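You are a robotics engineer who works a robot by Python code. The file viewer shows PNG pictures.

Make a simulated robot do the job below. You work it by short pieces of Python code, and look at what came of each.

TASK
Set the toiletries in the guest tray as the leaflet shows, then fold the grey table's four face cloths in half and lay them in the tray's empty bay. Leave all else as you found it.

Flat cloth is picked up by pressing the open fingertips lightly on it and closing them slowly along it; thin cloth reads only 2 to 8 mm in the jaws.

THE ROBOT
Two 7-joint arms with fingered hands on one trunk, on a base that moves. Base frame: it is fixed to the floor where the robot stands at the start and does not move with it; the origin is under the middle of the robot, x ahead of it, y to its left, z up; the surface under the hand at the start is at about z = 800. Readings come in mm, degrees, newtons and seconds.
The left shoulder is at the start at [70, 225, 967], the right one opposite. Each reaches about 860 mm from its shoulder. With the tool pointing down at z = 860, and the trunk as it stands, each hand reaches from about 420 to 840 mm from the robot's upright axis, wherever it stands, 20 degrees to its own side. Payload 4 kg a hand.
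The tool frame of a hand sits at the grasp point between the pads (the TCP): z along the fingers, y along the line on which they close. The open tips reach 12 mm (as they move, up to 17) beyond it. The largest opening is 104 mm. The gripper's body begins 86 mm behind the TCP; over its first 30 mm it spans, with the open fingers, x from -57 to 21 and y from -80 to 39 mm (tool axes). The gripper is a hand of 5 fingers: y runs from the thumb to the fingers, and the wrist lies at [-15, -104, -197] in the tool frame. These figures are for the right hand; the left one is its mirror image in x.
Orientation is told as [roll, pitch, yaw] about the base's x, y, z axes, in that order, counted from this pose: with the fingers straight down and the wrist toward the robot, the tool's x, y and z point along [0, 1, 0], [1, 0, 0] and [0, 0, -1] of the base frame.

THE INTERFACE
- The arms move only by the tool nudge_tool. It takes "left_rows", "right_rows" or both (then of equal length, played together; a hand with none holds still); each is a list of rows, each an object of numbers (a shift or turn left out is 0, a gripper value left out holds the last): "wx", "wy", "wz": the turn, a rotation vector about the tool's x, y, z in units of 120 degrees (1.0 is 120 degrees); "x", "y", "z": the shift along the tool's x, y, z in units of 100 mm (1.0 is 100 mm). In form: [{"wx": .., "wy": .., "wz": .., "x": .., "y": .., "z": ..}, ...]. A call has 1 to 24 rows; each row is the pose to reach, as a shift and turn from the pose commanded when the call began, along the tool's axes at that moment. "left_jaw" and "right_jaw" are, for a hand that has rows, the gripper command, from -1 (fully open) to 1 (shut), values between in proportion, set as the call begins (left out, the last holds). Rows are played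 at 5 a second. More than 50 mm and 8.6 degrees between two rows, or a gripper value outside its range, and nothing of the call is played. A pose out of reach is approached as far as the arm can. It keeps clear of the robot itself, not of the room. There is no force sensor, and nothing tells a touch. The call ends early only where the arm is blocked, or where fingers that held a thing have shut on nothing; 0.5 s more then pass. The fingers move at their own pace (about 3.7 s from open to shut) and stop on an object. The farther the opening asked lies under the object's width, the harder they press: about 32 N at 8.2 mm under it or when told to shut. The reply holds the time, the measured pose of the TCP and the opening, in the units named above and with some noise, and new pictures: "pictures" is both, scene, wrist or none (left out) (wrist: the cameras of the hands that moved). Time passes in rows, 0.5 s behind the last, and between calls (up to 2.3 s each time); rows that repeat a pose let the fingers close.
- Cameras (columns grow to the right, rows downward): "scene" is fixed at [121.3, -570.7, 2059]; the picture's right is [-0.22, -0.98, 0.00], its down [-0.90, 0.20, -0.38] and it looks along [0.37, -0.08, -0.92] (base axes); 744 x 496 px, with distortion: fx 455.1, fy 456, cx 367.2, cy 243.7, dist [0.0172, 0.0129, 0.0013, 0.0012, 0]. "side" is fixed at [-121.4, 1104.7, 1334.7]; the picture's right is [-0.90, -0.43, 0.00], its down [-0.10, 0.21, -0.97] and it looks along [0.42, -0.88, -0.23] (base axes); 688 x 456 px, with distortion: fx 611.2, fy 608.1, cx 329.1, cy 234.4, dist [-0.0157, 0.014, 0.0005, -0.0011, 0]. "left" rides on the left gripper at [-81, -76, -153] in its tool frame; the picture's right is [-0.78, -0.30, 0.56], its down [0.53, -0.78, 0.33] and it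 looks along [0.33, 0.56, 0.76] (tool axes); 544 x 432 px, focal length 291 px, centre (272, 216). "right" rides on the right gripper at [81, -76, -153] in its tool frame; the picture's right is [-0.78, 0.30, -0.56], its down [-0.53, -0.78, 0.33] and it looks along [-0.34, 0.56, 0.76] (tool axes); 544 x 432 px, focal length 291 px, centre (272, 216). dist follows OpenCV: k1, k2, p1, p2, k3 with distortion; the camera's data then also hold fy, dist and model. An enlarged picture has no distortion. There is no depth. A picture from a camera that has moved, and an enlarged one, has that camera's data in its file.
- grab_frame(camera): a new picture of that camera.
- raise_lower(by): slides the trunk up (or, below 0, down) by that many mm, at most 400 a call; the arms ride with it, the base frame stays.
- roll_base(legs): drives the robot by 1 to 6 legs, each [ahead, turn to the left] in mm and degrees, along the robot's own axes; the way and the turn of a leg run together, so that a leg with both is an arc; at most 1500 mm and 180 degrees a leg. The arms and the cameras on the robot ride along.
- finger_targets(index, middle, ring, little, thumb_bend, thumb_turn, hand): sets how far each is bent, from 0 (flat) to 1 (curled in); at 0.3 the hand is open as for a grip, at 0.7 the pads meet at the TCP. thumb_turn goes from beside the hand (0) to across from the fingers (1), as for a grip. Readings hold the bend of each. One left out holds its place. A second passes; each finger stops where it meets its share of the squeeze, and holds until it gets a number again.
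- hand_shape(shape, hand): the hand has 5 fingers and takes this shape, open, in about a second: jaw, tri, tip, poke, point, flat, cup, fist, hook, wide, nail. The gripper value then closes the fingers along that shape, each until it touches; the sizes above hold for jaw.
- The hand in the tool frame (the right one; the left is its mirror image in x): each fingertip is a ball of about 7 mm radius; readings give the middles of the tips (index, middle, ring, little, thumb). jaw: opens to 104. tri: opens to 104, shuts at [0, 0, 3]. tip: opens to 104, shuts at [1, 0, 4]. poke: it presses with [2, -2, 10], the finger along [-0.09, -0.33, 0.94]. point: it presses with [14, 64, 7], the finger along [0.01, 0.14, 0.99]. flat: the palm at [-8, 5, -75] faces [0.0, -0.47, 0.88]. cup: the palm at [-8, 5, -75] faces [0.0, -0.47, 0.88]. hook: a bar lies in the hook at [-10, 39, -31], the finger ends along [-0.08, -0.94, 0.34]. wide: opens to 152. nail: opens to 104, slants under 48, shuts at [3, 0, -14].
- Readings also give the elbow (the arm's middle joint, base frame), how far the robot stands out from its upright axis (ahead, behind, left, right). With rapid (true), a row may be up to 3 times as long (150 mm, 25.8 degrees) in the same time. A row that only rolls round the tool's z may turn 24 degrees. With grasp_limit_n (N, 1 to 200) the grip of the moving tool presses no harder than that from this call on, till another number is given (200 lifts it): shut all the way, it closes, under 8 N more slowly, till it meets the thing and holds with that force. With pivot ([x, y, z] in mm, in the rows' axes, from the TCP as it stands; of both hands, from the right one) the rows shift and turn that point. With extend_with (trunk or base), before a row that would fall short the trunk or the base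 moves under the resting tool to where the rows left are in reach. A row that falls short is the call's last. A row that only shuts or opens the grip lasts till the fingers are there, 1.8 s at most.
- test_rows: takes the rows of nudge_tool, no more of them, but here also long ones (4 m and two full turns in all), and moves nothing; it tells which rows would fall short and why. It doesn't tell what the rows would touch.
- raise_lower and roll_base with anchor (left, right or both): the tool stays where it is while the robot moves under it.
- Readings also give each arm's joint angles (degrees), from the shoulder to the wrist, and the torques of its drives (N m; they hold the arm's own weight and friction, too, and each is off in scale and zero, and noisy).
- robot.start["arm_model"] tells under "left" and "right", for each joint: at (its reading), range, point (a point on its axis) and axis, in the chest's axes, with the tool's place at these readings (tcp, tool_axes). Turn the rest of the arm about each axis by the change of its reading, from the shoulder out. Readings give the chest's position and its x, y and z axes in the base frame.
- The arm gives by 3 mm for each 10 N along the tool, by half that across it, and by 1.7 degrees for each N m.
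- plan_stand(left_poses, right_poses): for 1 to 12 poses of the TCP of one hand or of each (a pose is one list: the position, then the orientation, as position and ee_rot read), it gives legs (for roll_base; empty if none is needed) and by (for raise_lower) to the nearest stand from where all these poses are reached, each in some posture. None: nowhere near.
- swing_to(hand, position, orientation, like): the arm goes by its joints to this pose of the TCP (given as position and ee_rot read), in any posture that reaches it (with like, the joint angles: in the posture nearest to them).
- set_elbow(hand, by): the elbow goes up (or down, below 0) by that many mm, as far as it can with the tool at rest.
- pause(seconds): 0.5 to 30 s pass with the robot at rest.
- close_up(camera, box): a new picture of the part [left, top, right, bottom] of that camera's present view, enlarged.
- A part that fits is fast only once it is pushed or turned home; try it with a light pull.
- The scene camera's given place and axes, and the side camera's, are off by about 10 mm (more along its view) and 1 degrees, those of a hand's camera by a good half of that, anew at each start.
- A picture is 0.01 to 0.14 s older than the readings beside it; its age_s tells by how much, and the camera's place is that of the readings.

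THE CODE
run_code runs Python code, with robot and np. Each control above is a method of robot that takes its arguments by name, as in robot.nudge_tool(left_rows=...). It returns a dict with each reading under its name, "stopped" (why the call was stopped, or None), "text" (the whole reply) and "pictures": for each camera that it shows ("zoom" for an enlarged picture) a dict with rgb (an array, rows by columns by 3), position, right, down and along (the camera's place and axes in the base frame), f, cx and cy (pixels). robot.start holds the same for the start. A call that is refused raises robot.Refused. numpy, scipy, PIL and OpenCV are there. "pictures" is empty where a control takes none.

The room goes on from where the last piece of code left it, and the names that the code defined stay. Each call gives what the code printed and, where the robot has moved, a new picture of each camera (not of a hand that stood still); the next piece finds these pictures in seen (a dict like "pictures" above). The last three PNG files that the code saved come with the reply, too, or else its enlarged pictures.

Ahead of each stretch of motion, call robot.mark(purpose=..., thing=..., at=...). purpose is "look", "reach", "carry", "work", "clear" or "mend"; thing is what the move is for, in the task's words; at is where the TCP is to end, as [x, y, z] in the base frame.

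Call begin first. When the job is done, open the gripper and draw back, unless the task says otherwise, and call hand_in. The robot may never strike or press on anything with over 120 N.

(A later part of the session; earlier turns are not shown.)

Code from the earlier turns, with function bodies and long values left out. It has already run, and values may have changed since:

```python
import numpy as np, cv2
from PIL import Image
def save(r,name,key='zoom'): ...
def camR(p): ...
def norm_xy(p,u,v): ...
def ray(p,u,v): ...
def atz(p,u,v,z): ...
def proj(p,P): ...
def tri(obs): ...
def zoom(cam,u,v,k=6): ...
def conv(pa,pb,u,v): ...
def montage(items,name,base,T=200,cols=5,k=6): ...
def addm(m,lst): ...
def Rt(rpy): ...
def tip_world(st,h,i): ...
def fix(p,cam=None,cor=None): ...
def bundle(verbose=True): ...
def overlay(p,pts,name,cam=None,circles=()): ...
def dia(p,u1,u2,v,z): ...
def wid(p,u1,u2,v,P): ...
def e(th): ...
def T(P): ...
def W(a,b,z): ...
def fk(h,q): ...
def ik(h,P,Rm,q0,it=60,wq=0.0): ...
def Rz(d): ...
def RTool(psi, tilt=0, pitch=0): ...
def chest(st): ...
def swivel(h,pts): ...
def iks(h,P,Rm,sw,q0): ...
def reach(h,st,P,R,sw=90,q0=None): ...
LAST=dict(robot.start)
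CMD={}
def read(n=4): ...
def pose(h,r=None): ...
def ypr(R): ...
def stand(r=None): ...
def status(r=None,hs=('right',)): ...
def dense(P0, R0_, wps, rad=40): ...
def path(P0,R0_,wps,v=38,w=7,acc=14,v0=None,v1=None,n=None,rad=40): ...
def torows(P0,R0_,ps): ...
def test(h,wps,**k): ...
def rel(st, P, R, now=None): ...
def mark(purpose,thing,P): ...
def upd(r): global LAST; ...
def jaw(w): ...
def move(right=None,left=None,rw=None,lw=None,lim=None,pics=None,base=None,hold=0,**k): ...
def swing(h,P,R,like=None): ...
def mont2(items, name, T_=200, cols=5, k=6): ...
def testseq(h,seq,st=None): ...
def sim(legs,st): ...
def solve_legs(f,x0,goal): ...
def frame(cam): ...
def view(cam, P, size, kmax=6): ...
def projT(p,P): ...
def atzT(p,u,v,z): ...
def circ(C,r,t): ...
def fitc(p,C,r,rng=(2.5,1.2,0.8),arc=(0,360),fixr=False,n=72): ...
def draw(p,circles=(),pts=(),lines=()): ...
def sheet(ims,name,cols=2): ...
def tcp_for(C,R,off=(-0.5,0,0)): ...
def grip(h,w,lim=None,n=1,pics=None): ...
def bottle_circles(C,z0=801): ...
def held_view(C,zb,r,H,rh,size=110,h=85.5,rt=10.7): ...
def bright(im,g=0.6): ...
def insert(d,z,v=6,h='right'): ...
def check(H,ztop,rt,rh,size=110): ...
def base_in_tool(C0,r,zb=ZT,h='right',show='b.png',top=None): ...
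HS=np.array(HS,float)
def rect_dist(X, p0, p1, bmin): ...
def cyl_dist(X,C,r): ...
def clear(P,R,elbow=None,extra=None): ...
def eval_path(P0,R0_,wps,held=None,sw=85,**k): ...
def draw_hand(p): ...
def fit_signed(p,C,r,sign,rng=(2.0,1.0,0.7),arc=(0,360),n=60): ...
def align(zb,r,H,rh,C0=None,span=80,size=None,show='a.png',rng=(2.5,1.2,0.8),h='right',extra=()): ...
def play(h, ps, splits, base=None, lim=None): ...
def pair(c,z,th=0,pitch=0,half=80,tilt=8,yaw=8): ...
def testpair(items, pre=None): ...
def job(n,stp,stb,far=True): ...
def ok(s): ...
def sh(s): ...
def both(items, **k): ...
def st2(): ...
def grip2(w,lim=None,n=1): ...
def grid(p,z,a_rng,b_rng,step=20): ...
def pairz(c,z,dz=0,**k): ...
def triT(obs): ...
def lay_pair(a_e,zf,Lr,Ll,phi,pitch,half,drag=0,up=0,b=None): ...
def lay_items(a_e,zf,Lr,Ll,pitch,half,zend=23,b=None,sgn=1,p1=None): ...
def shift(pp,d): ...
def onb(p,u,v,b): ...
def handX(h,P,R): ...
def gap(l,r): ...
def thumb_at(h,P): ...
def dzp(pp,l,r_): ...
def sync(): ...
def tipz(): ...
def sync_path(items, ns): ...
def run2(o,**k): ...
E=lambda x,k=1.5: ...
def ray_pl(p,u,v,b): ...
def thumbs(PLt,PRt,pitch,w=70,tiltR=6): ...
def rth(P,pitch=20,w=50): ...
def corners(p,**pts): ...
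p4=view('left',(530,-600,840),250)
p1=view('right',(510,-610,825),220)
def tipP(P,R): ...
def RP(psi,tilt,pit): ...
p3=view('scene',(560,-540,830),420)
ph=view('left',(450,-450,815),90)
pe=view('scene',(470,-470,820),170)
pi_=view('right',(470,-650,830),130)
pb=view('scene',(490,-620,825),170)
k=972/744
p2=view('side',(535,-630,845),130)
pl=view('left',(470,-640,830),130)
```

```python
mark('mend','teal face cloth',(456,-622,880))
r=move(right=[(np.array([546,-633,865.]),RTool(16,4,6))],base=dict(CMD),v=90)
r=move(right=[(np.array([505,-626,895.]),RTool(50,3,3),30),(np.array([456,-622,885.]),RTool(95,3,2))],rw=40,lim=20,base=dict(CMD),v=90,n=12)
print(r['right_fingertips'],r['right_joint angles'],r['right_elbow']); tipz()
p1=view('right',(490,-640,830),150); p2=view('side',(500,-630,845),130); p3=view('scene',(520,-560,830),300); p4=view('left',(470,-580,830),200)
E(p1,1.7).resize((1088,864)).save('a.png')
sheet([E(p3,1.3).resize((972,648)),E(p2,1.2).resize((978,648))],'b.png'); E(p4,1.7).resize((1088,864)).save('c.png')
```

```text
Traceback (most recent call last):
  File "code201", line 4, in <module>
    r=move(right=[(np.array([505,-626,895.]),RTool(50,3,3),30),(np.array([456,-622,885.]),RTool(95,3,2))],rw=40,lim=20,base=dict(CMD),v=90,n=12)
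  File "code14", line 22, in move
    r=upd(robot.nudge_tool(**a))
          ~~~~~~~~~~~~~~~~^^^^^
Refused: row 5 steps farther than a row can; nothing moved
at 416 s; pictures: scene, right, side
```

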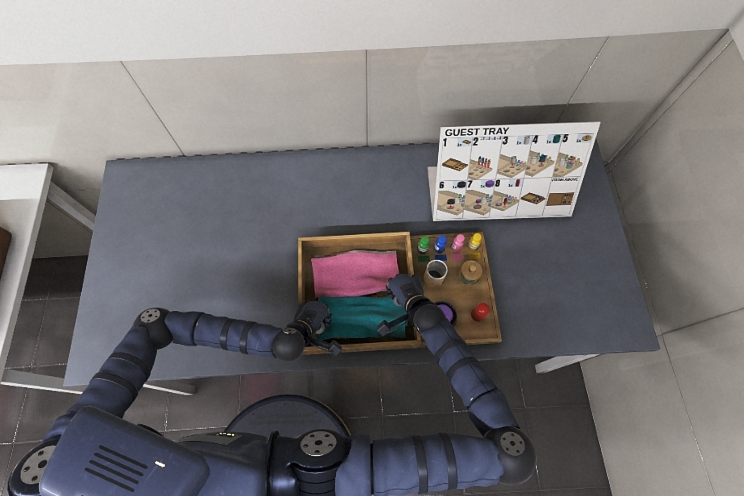

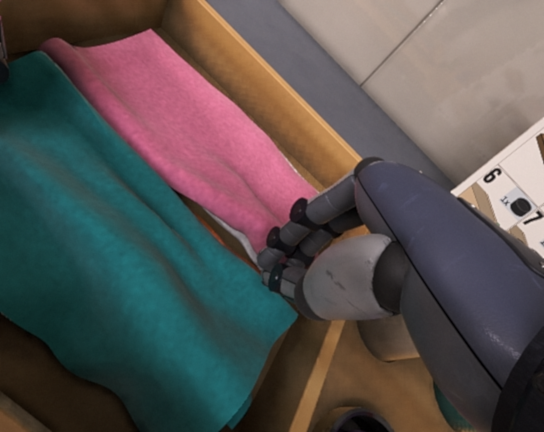

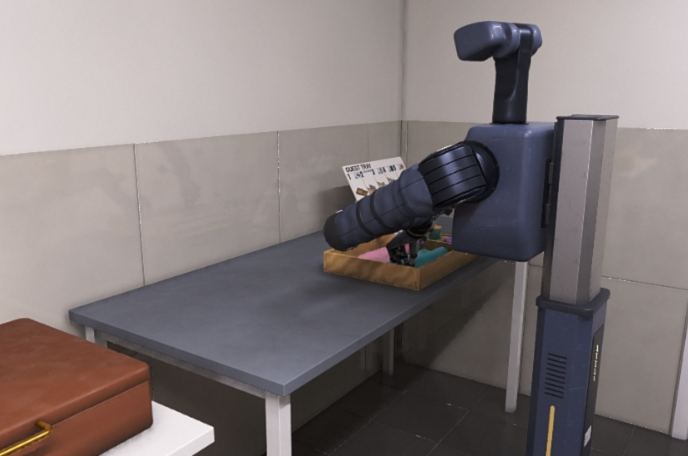

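```python
r=move(right=[(np.array([505,-626,895.]),RTool(50,3,3),30),(np.array([456,-622,885.]),RTool(95,3,2))],rw=40,lim=20,base=dict(CMD),v=90)
print(r['right_fingertips'],r['right_joint angles'],r['right_elbow']); tipz()
p1=view('right',(490,-640,830),150); p2=view('side',(500,-630,845),130); p3=view('scene',(520,-560,830),300); p4=view('left',(470,-580,830),200)
E(p1,1.7).resize((1088,864)).save('a.png')
sheet([E(p3,1.3).resize((972,648)),E(p2,1.2).resize((978,648))],'b.png'); E(p4,1.7).resize((1088,864)).save('c.png')
```

```text
[[9.4, 27.1, 3.9], [-9.2, 26.8, 3.8], [-25.1, -7.4, -56.6], [-35.9, -8.2, -62.2], [0.6, -27.8, 3.4]] [41.7, 83.5, -55.1, 100.0, 123.1, -77.2, -89.2] [59.9, -803.0, 1145.0]
left tip centres [[485.8, -447.2, 830.8], [488.4, -431.2, 829.9], [481.1, -438.1, 830.9]]
right tip centres [[444.2, -595.2, 883.1], [462.7, -594.0, 882.3], [457.4, -649.2, 881.1]]
at 419 s; pictures: scene, right, side, a.png, b.png, c.png
```

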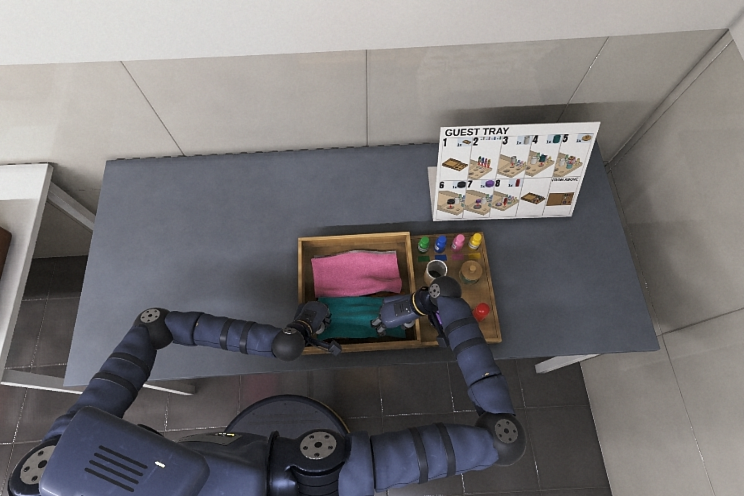

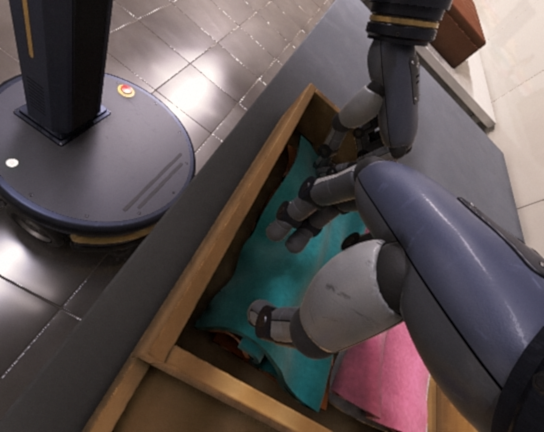

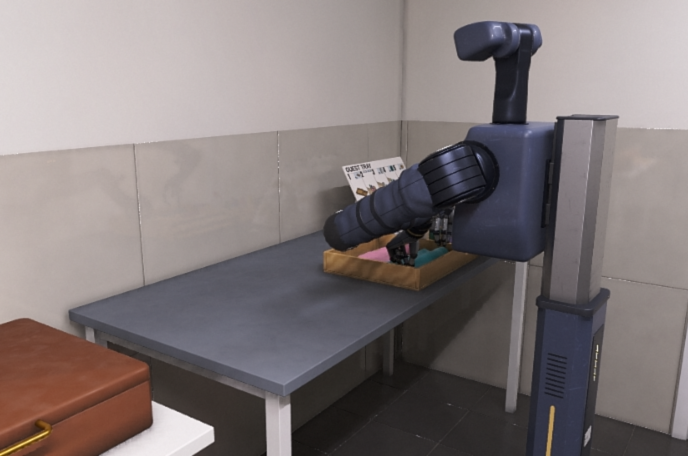

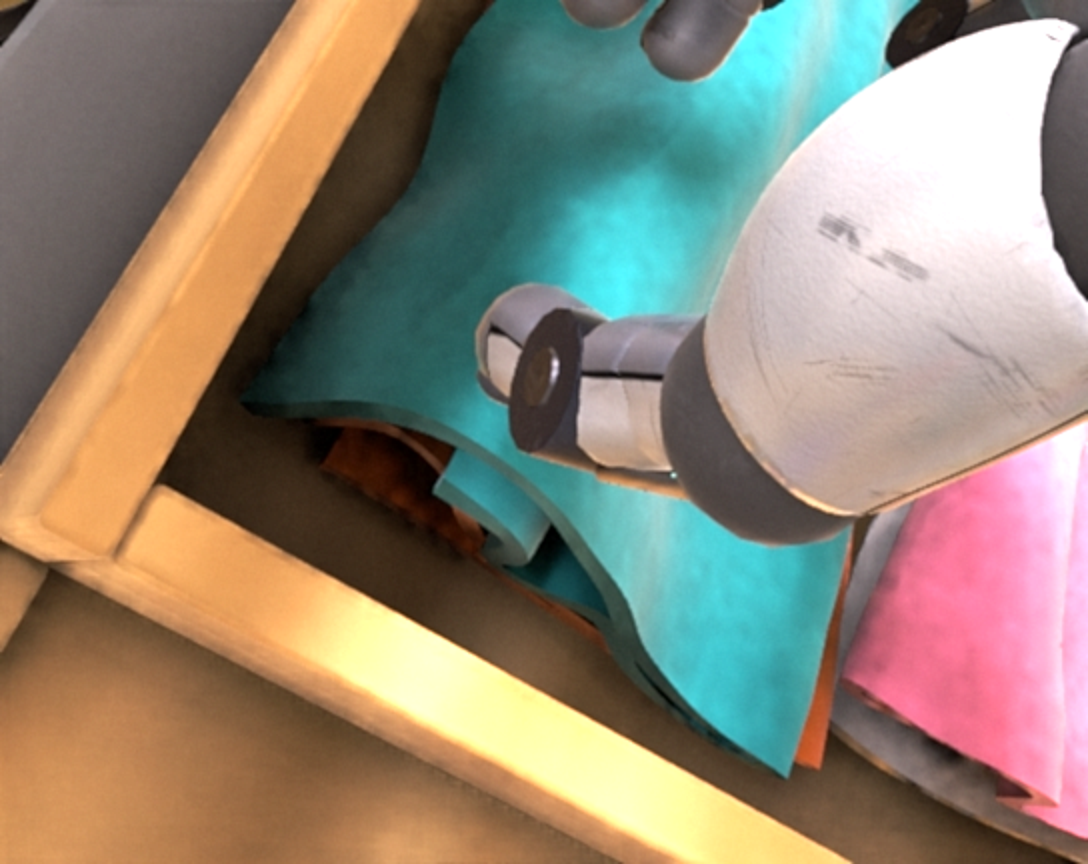

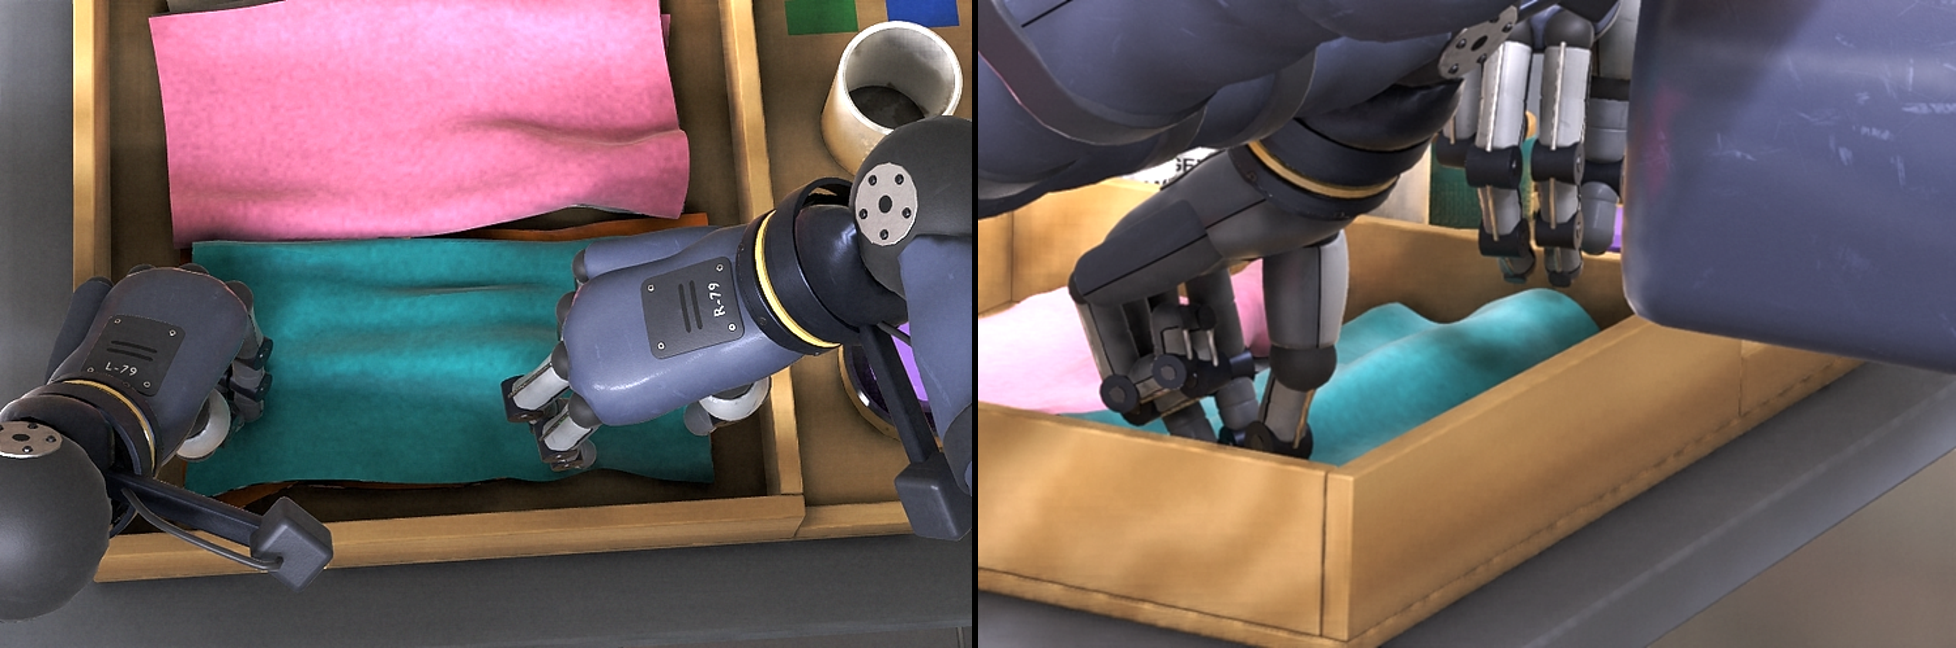

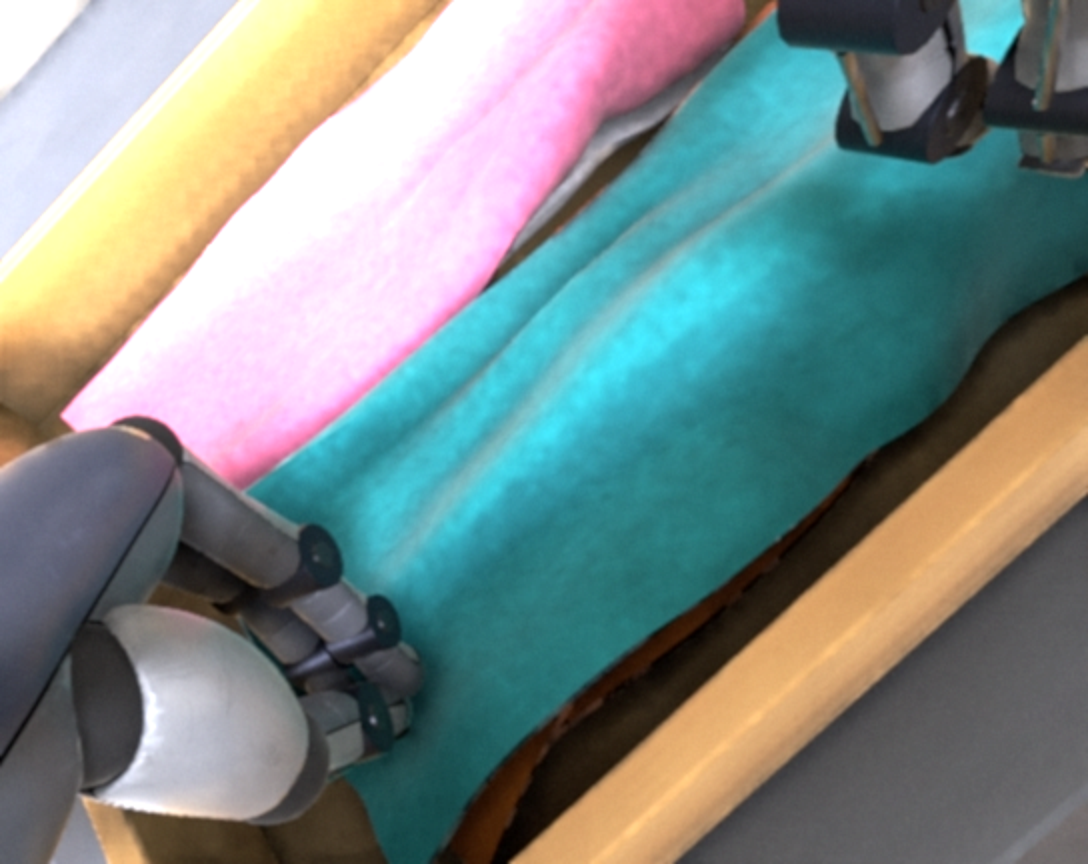

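```python
q1=view('right',(490,-663,828),70)
E(q1,2.4).resize((1360,1080),Image.LANCZOS).save('a.png')
for nm,uv in dict(top_corner=(243,403),o_bot_corner=(322,468),o_top_start=(315,423),o_top_crest=(385,428),o_top2=(440,468),o_top3=(480,545),bot_corner=(434,490),bot_bend=(528,556),bot_bend2=(487,555),bot_flat=(600,618),top_crest=(480,455),top_val=(630,650),tip=(788,777),o_tip=(820,770),pink_tip=(845,680),pink_loop=(1055,803)).items():
    print(nm,np.round(onb(p1,uv[0]/2,uv[1]/2,-664 if not nm.startswith(('o_','pink')) else -658),1))
```

```text
top_corner [ 432.8 -664.   854.8]
o_bot_corner [ 458.5 -658.   818.5]
o_top_start [ 447.5 -658.   840.6]
o_top_crest [ 452.2 -658.   857.1]
o_top2 [ 463.6 -658.   853.8]
o_top3 [ 486.6 -658.   826.7]
bot_corner [ 459.3 -664.   865.6]
bot_bend [ 478.5 -664.   860.6]
bot_bend2 [ 477.8 -664.   849.3]
bot_flat [ 498.6 -664.   850.5]
top_crest [ 453.2 -664.   889.6]
top_val [ 510.2 -664.   842.4]
tip [ 564.9 -664.   818.3]
o_tip [ 580.7 -658.   807.5]
pink_tip [ 532.8 -658.   866.3]
pink_loop [ 577.5 -658.   867.4]
at 419 s; pictures: a.png
```

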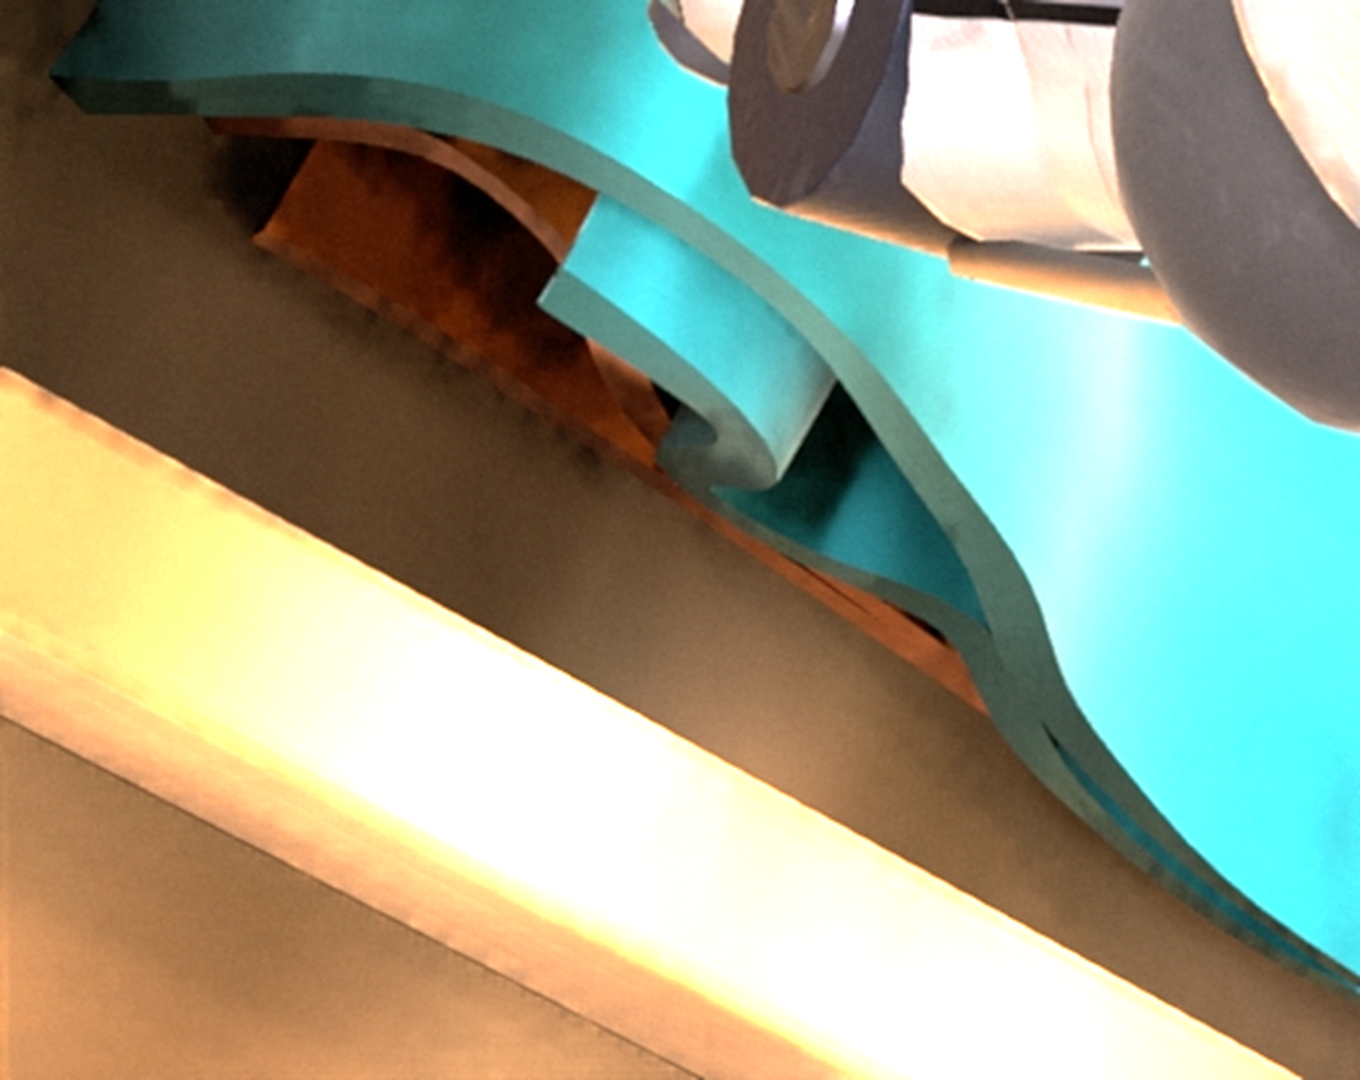

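```python
k2=978/688
for nm,uv in dict(hump=(1398,303),valley=(1447,323),crest=(1540,290),hump_far=(1350,322)).items():
    print(nm,[np.round(onb(p2,(uv[0]-978)/k2,uv[1]/k2,b),1).tolist() for b in (-668,-630)])
print('tip',[np.round(atzT(p1,788/2,777/2,z),1).tolist() for z in (825,835,845)])
print('o_tip',[np.round(atzT(p1,820/2,770/2,z),1).tolist() for z in (812,820,830)])
print('pink_tip',[np.round(atzT(p1,845/2,680/2,z),1).tolist() for z in (820,830,840)])
q2=view('scene',(560,-650,830),110); q3=view('side',(540,-640,840),70); q4=view('right',(550,-650,835),110); q5=view('left',(545,-620,835),110)
sheet([E(q2,1.5).resize((972,648)),E(q3,1.4).resize((978,648))],'a.png'); sheet([E(q4,1.7).resize((816,648)),E(q5,1.6).resize((816,648))],'b.png')
```

```text
hump [[546.4, -668.0, 836.3], [528.0, -630.0, 847.4]]
valley [[525.6, -668.0, 831.6], [507.6, -630.0, 842.7]]
crest [[488.0, -668.0, 850.2], [470.8, -630.0, 860.9]]
hump_far [[566.5, -668.0, 825.7], [547.6, -630.0, 837.0]]
tip [[559.5, -665.3, 825.0], [551.5, -667.3, 835.0], [543.5, -669.3, 845.0]]
o_tip [[576.9, -659.0, 812.0], [570.3, -660.7, 820.0], [561.9, -662.8, 830.0]]
pink_tip [[571.8, -644.7, 820.0], [563.4, -647.5, 830.0], [555.0, -650.4, 840.0]]
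at 419 s; pictures: a.png, b.png
```

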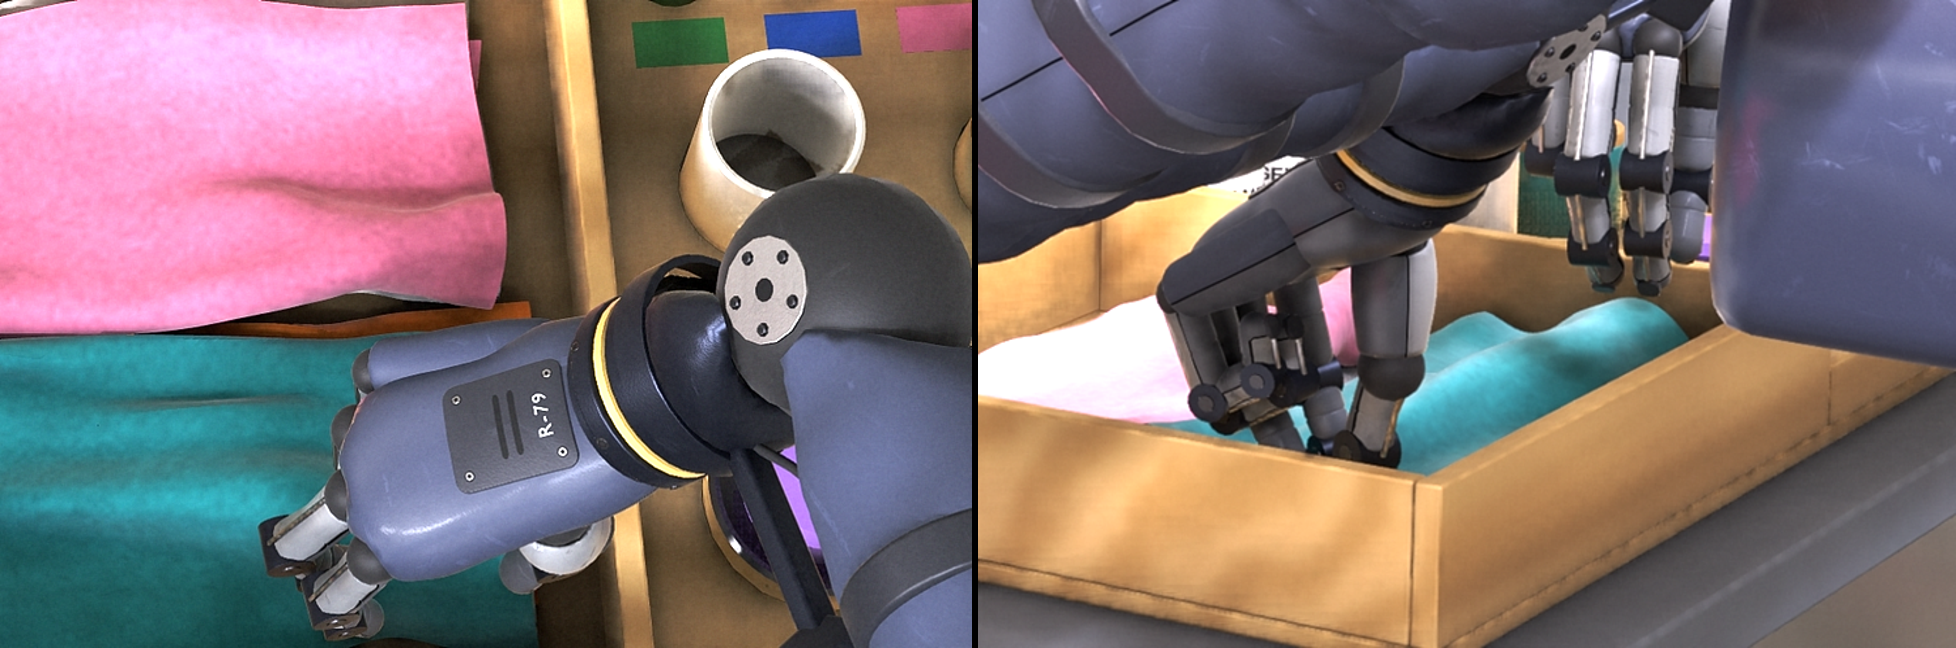

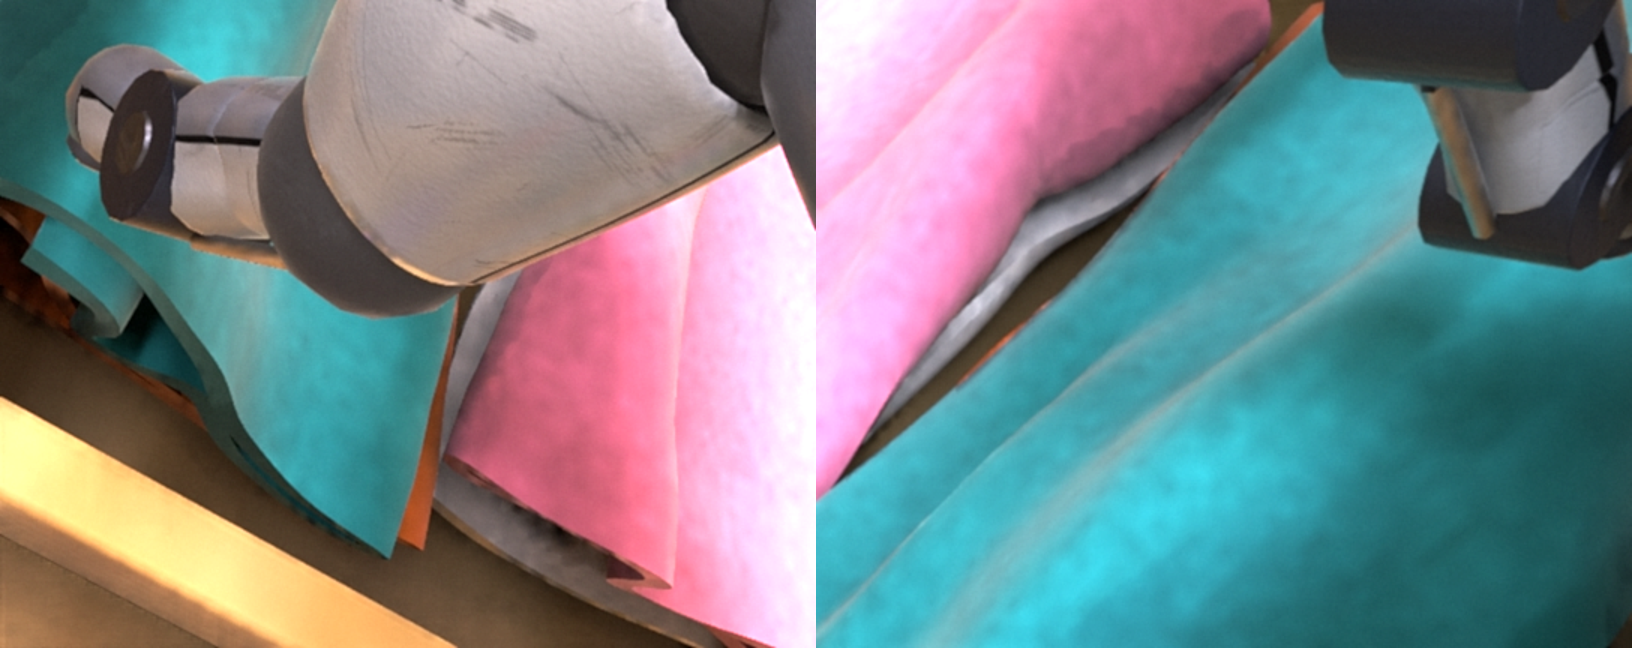

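```python
Rf=RTool(4,2,1)
print(gap(CMD['left'],(np.array([535,-618,832.]),Rf)),gap(CMD['left'],(np.array([460,-590,925.]),RTool(12,6,0))))
testseq('right',[((500,-620,893),RTool(45,3,1)),((535,-618,875),Rf),((535,-618,832),Rf),((500,-608,885),RTool(8,4,0)),((460,-590,925),RTool(12,6,0))])
```

```text
41.22567346070386 70.81970411231717
every row is in reach
at 419 s; pictures: scene, side
```

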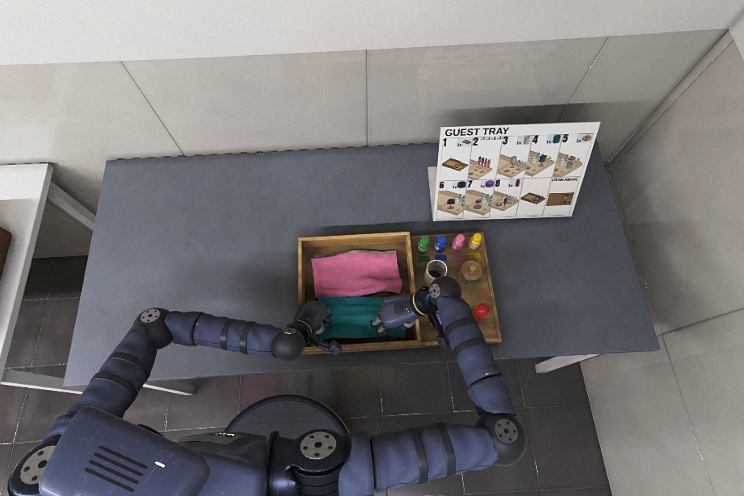

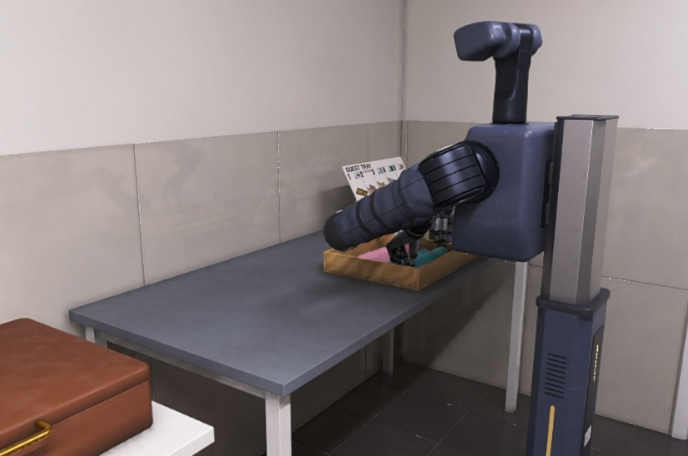

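```python
mark('mend','teal face cloth',(534,-618,832))
r=move(right=[(np.array([500,-620,890.]),RTool(45,3,1),25),(np.array([534,-618,872.]),Rf,15),(np.array([534,-618,833.]),Rf)],rw=35,base=dict(CMD),v=90)
print(r['right_fingertips']); tipz()
p1=view('right',(535,-620,830),130); p2=view('side',(535,-630,845),130); p4=view('left',(535,-610,830),130)
sheet([E(p1,1.5).resize((816,648)),E(p4,1.5).resize((816,648))],'a.png'); E(p2,1.2).resize((978,648)).save('b.png')
```

```text
[[8.8, 24.3, 3.8], [-8.5, 24.8, 4.2], [-24.7, -7.0, -54.8], [-35.9, -8.2, -62.2], [-0.5, -24.8, 3.0]]
left tip centres [[485.7, -447.0, 831.0], [488.2, -431.1, 830.1], [480.9, -437.9, 831.1]]
right tip centres [[557.8, -606.8, 830.9], [559.6, -624.0, 829.9], [509.5, -619.7, 830.4]]
at 424 s; pictures: scene, right, side, a.png, b.png
```

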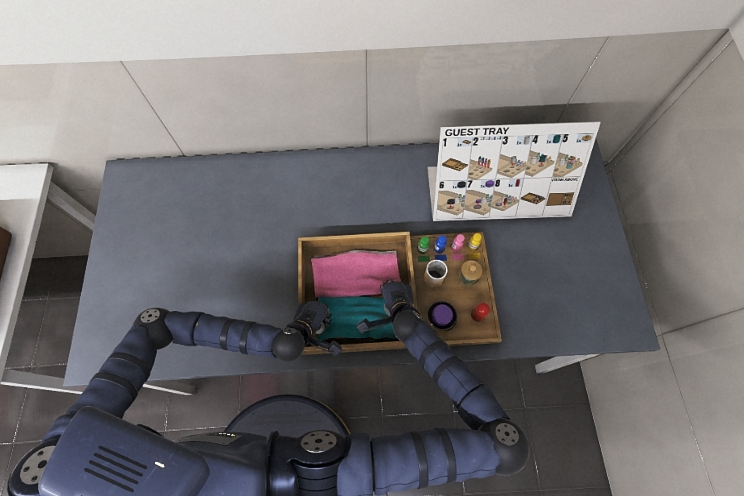

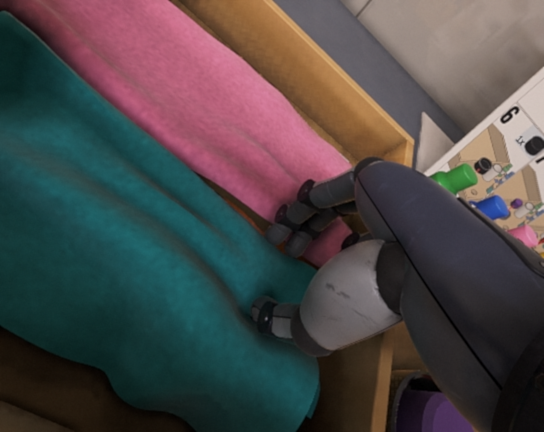

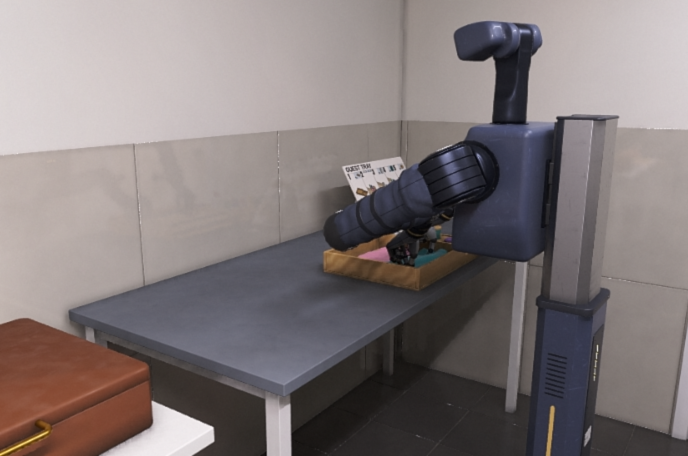

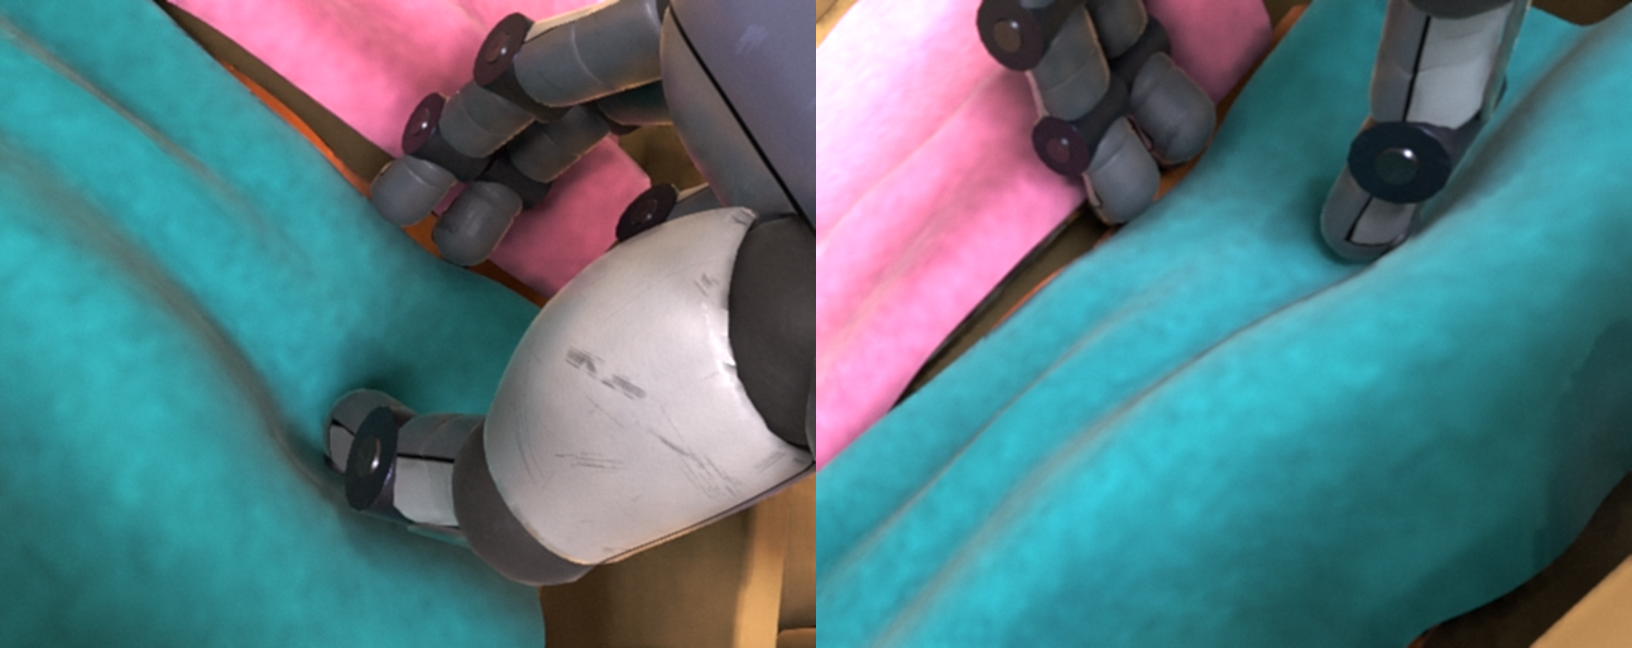

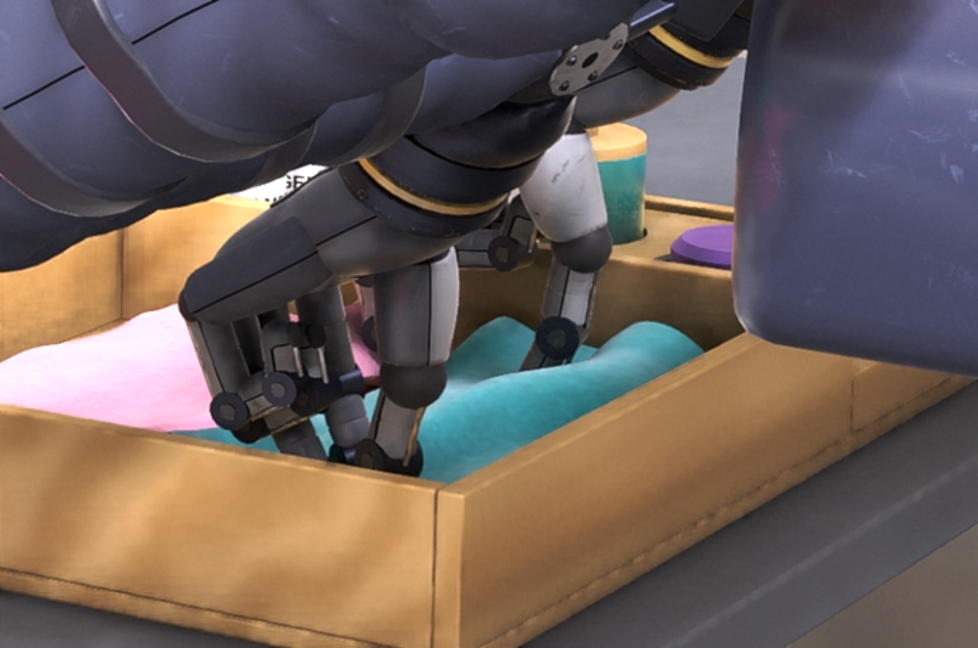

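```python
Rg=RTool(4,2,-2)
r=move(right=[(np.array([533,-618,831.]),Rg)],base=dict(CMD),n=1)
r=move(right=[(np.array([528,-618.3,831.5]),Rg)],rw=0,lim=15,base=dict(CMD),n=7)
print(r['right_fingertips'],r['right_width']); tipz()
p1=view('right',(535,-620,830),130); p2=view('side',(535,-630,845),130); p4=view('left',(535,-610,830),130)
sheet([E(p1,1.5).resize((816,648)),E(p4,1.5).resize((816,648))],'a.png'); E(p2,1.2).resize((978,648)).save('b.png')
```

```text
[[7.4, 4.4, 3.3], [-5.8, 4.3, 5.3], [-25.4, -4.9, -66.2], [-37.8, -5.2, -70.2], [-0.5, -14.7, 4.1]] 0.0
left tip centres [[485.9, -447.1, 830.8], [488.4, -431.1, 829.9], [481.2, -438.0, 830.9]]
right tip centres [[532.4, -610.0, 829.0], [533.1, -623.1, 826.5], [513.8, -619.2, 828.6]]
at 428 s; pictures: scene, right, side, a.png, b.png
```

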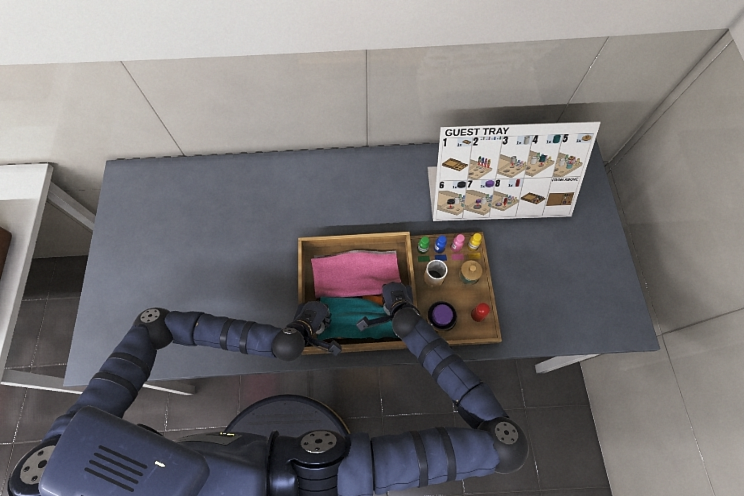

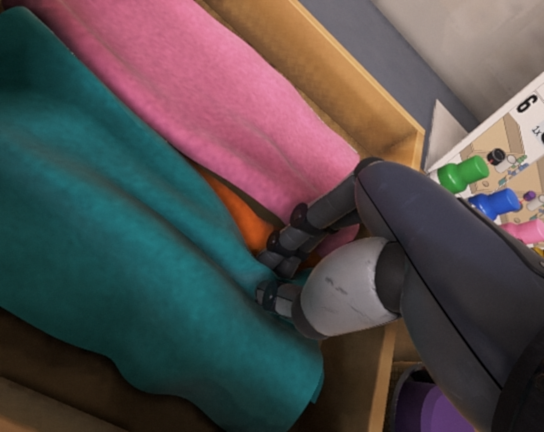

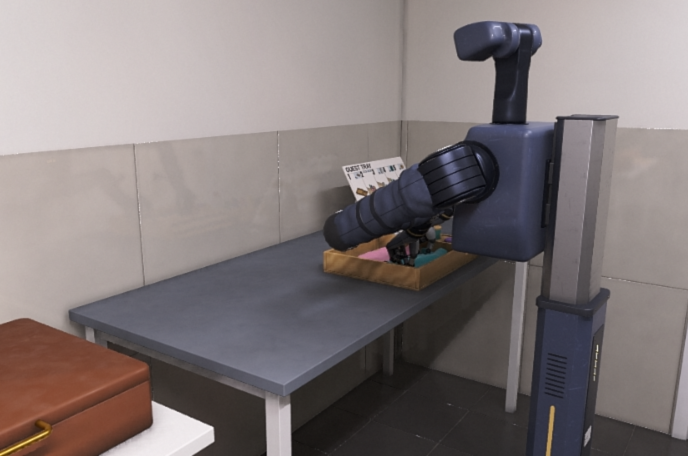

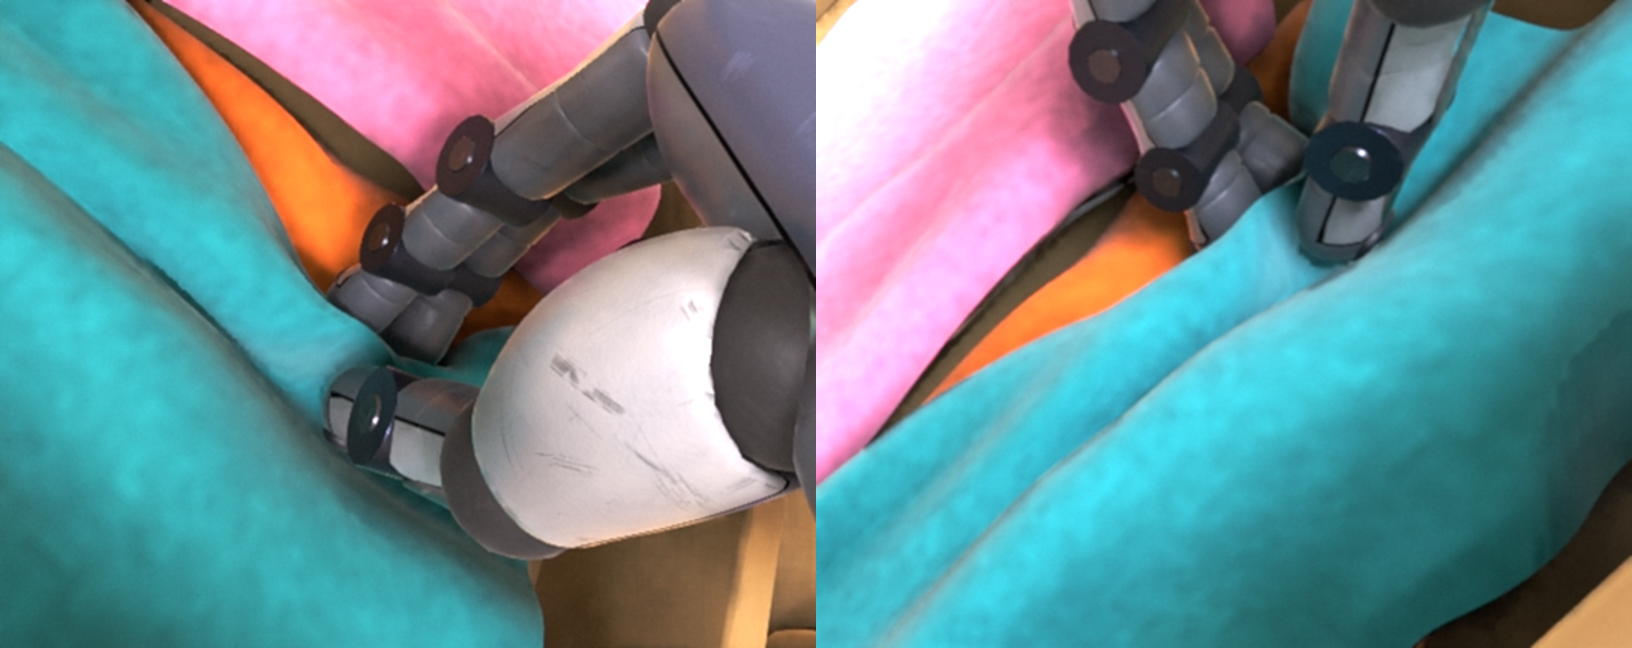

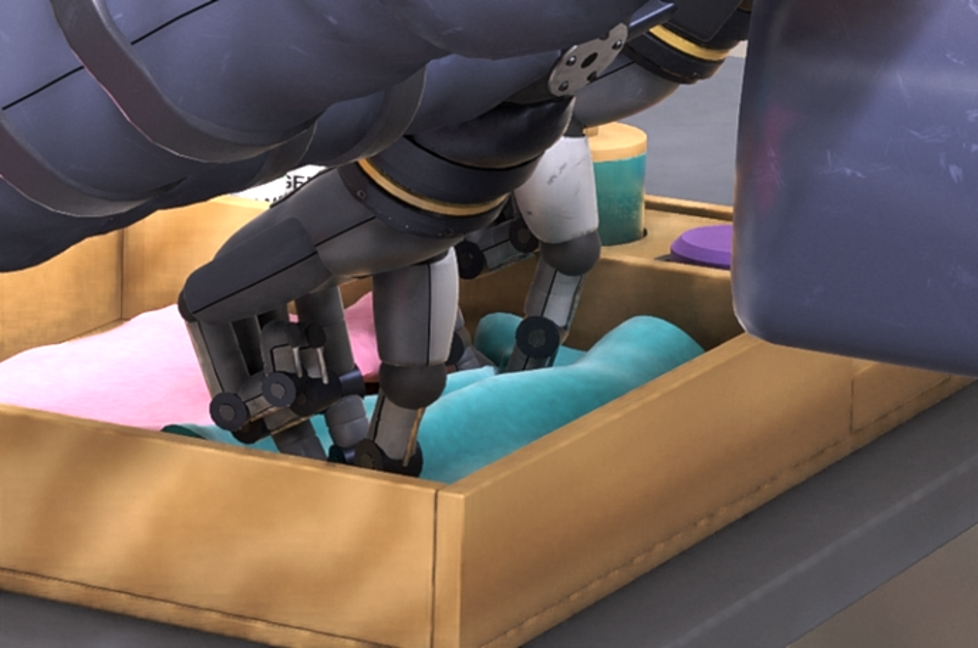

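```python
mark('mend','teal face cloth',(505,-610,880))
r=move(right=[(np.array([522,-616,855.]),RTool(5,3,-2),10),(np.array([505,-610,880.]),RTool(7,4,-2))],base=dict(CMD),v=60)
print(r['right_fingertips'],r['right_width']); tipz()
p1=view('right',(490,-620,845),200); p2=view('side',(515,-630,860),150); p4=view('left',(500,-600,850),200); p3=view('scene',(520,-560,830),300)
sheet([E(p1,1.5).resize((816,648)),E(p4,1.5).resize((816,648))],'a.png'); sheet([E(p3,1.3).resize((972,648)),E(p2,1.2).resize((978,648))],'b.png')
```

```text
[[7.4, 4.4, 3.3], [-5.8, 4.3, 5.3], [-24.3, -4.1, -66.4], [-37.8, -5.2, -70.2], [1.1, -15.8, 3.9]] 0.0
left tip centres [[485.9, -447.2, 830.8], [488.5, -431.2, 829.9], [481.2, -438.1, 830.9]]
right tip centres [[508.1, -601.5, 877.3], [509.5, -614.5, 874.4], [488.8, -610.1, 876.9]]
at 429 s; pictures: scene, right, side, a.png, b.png
```

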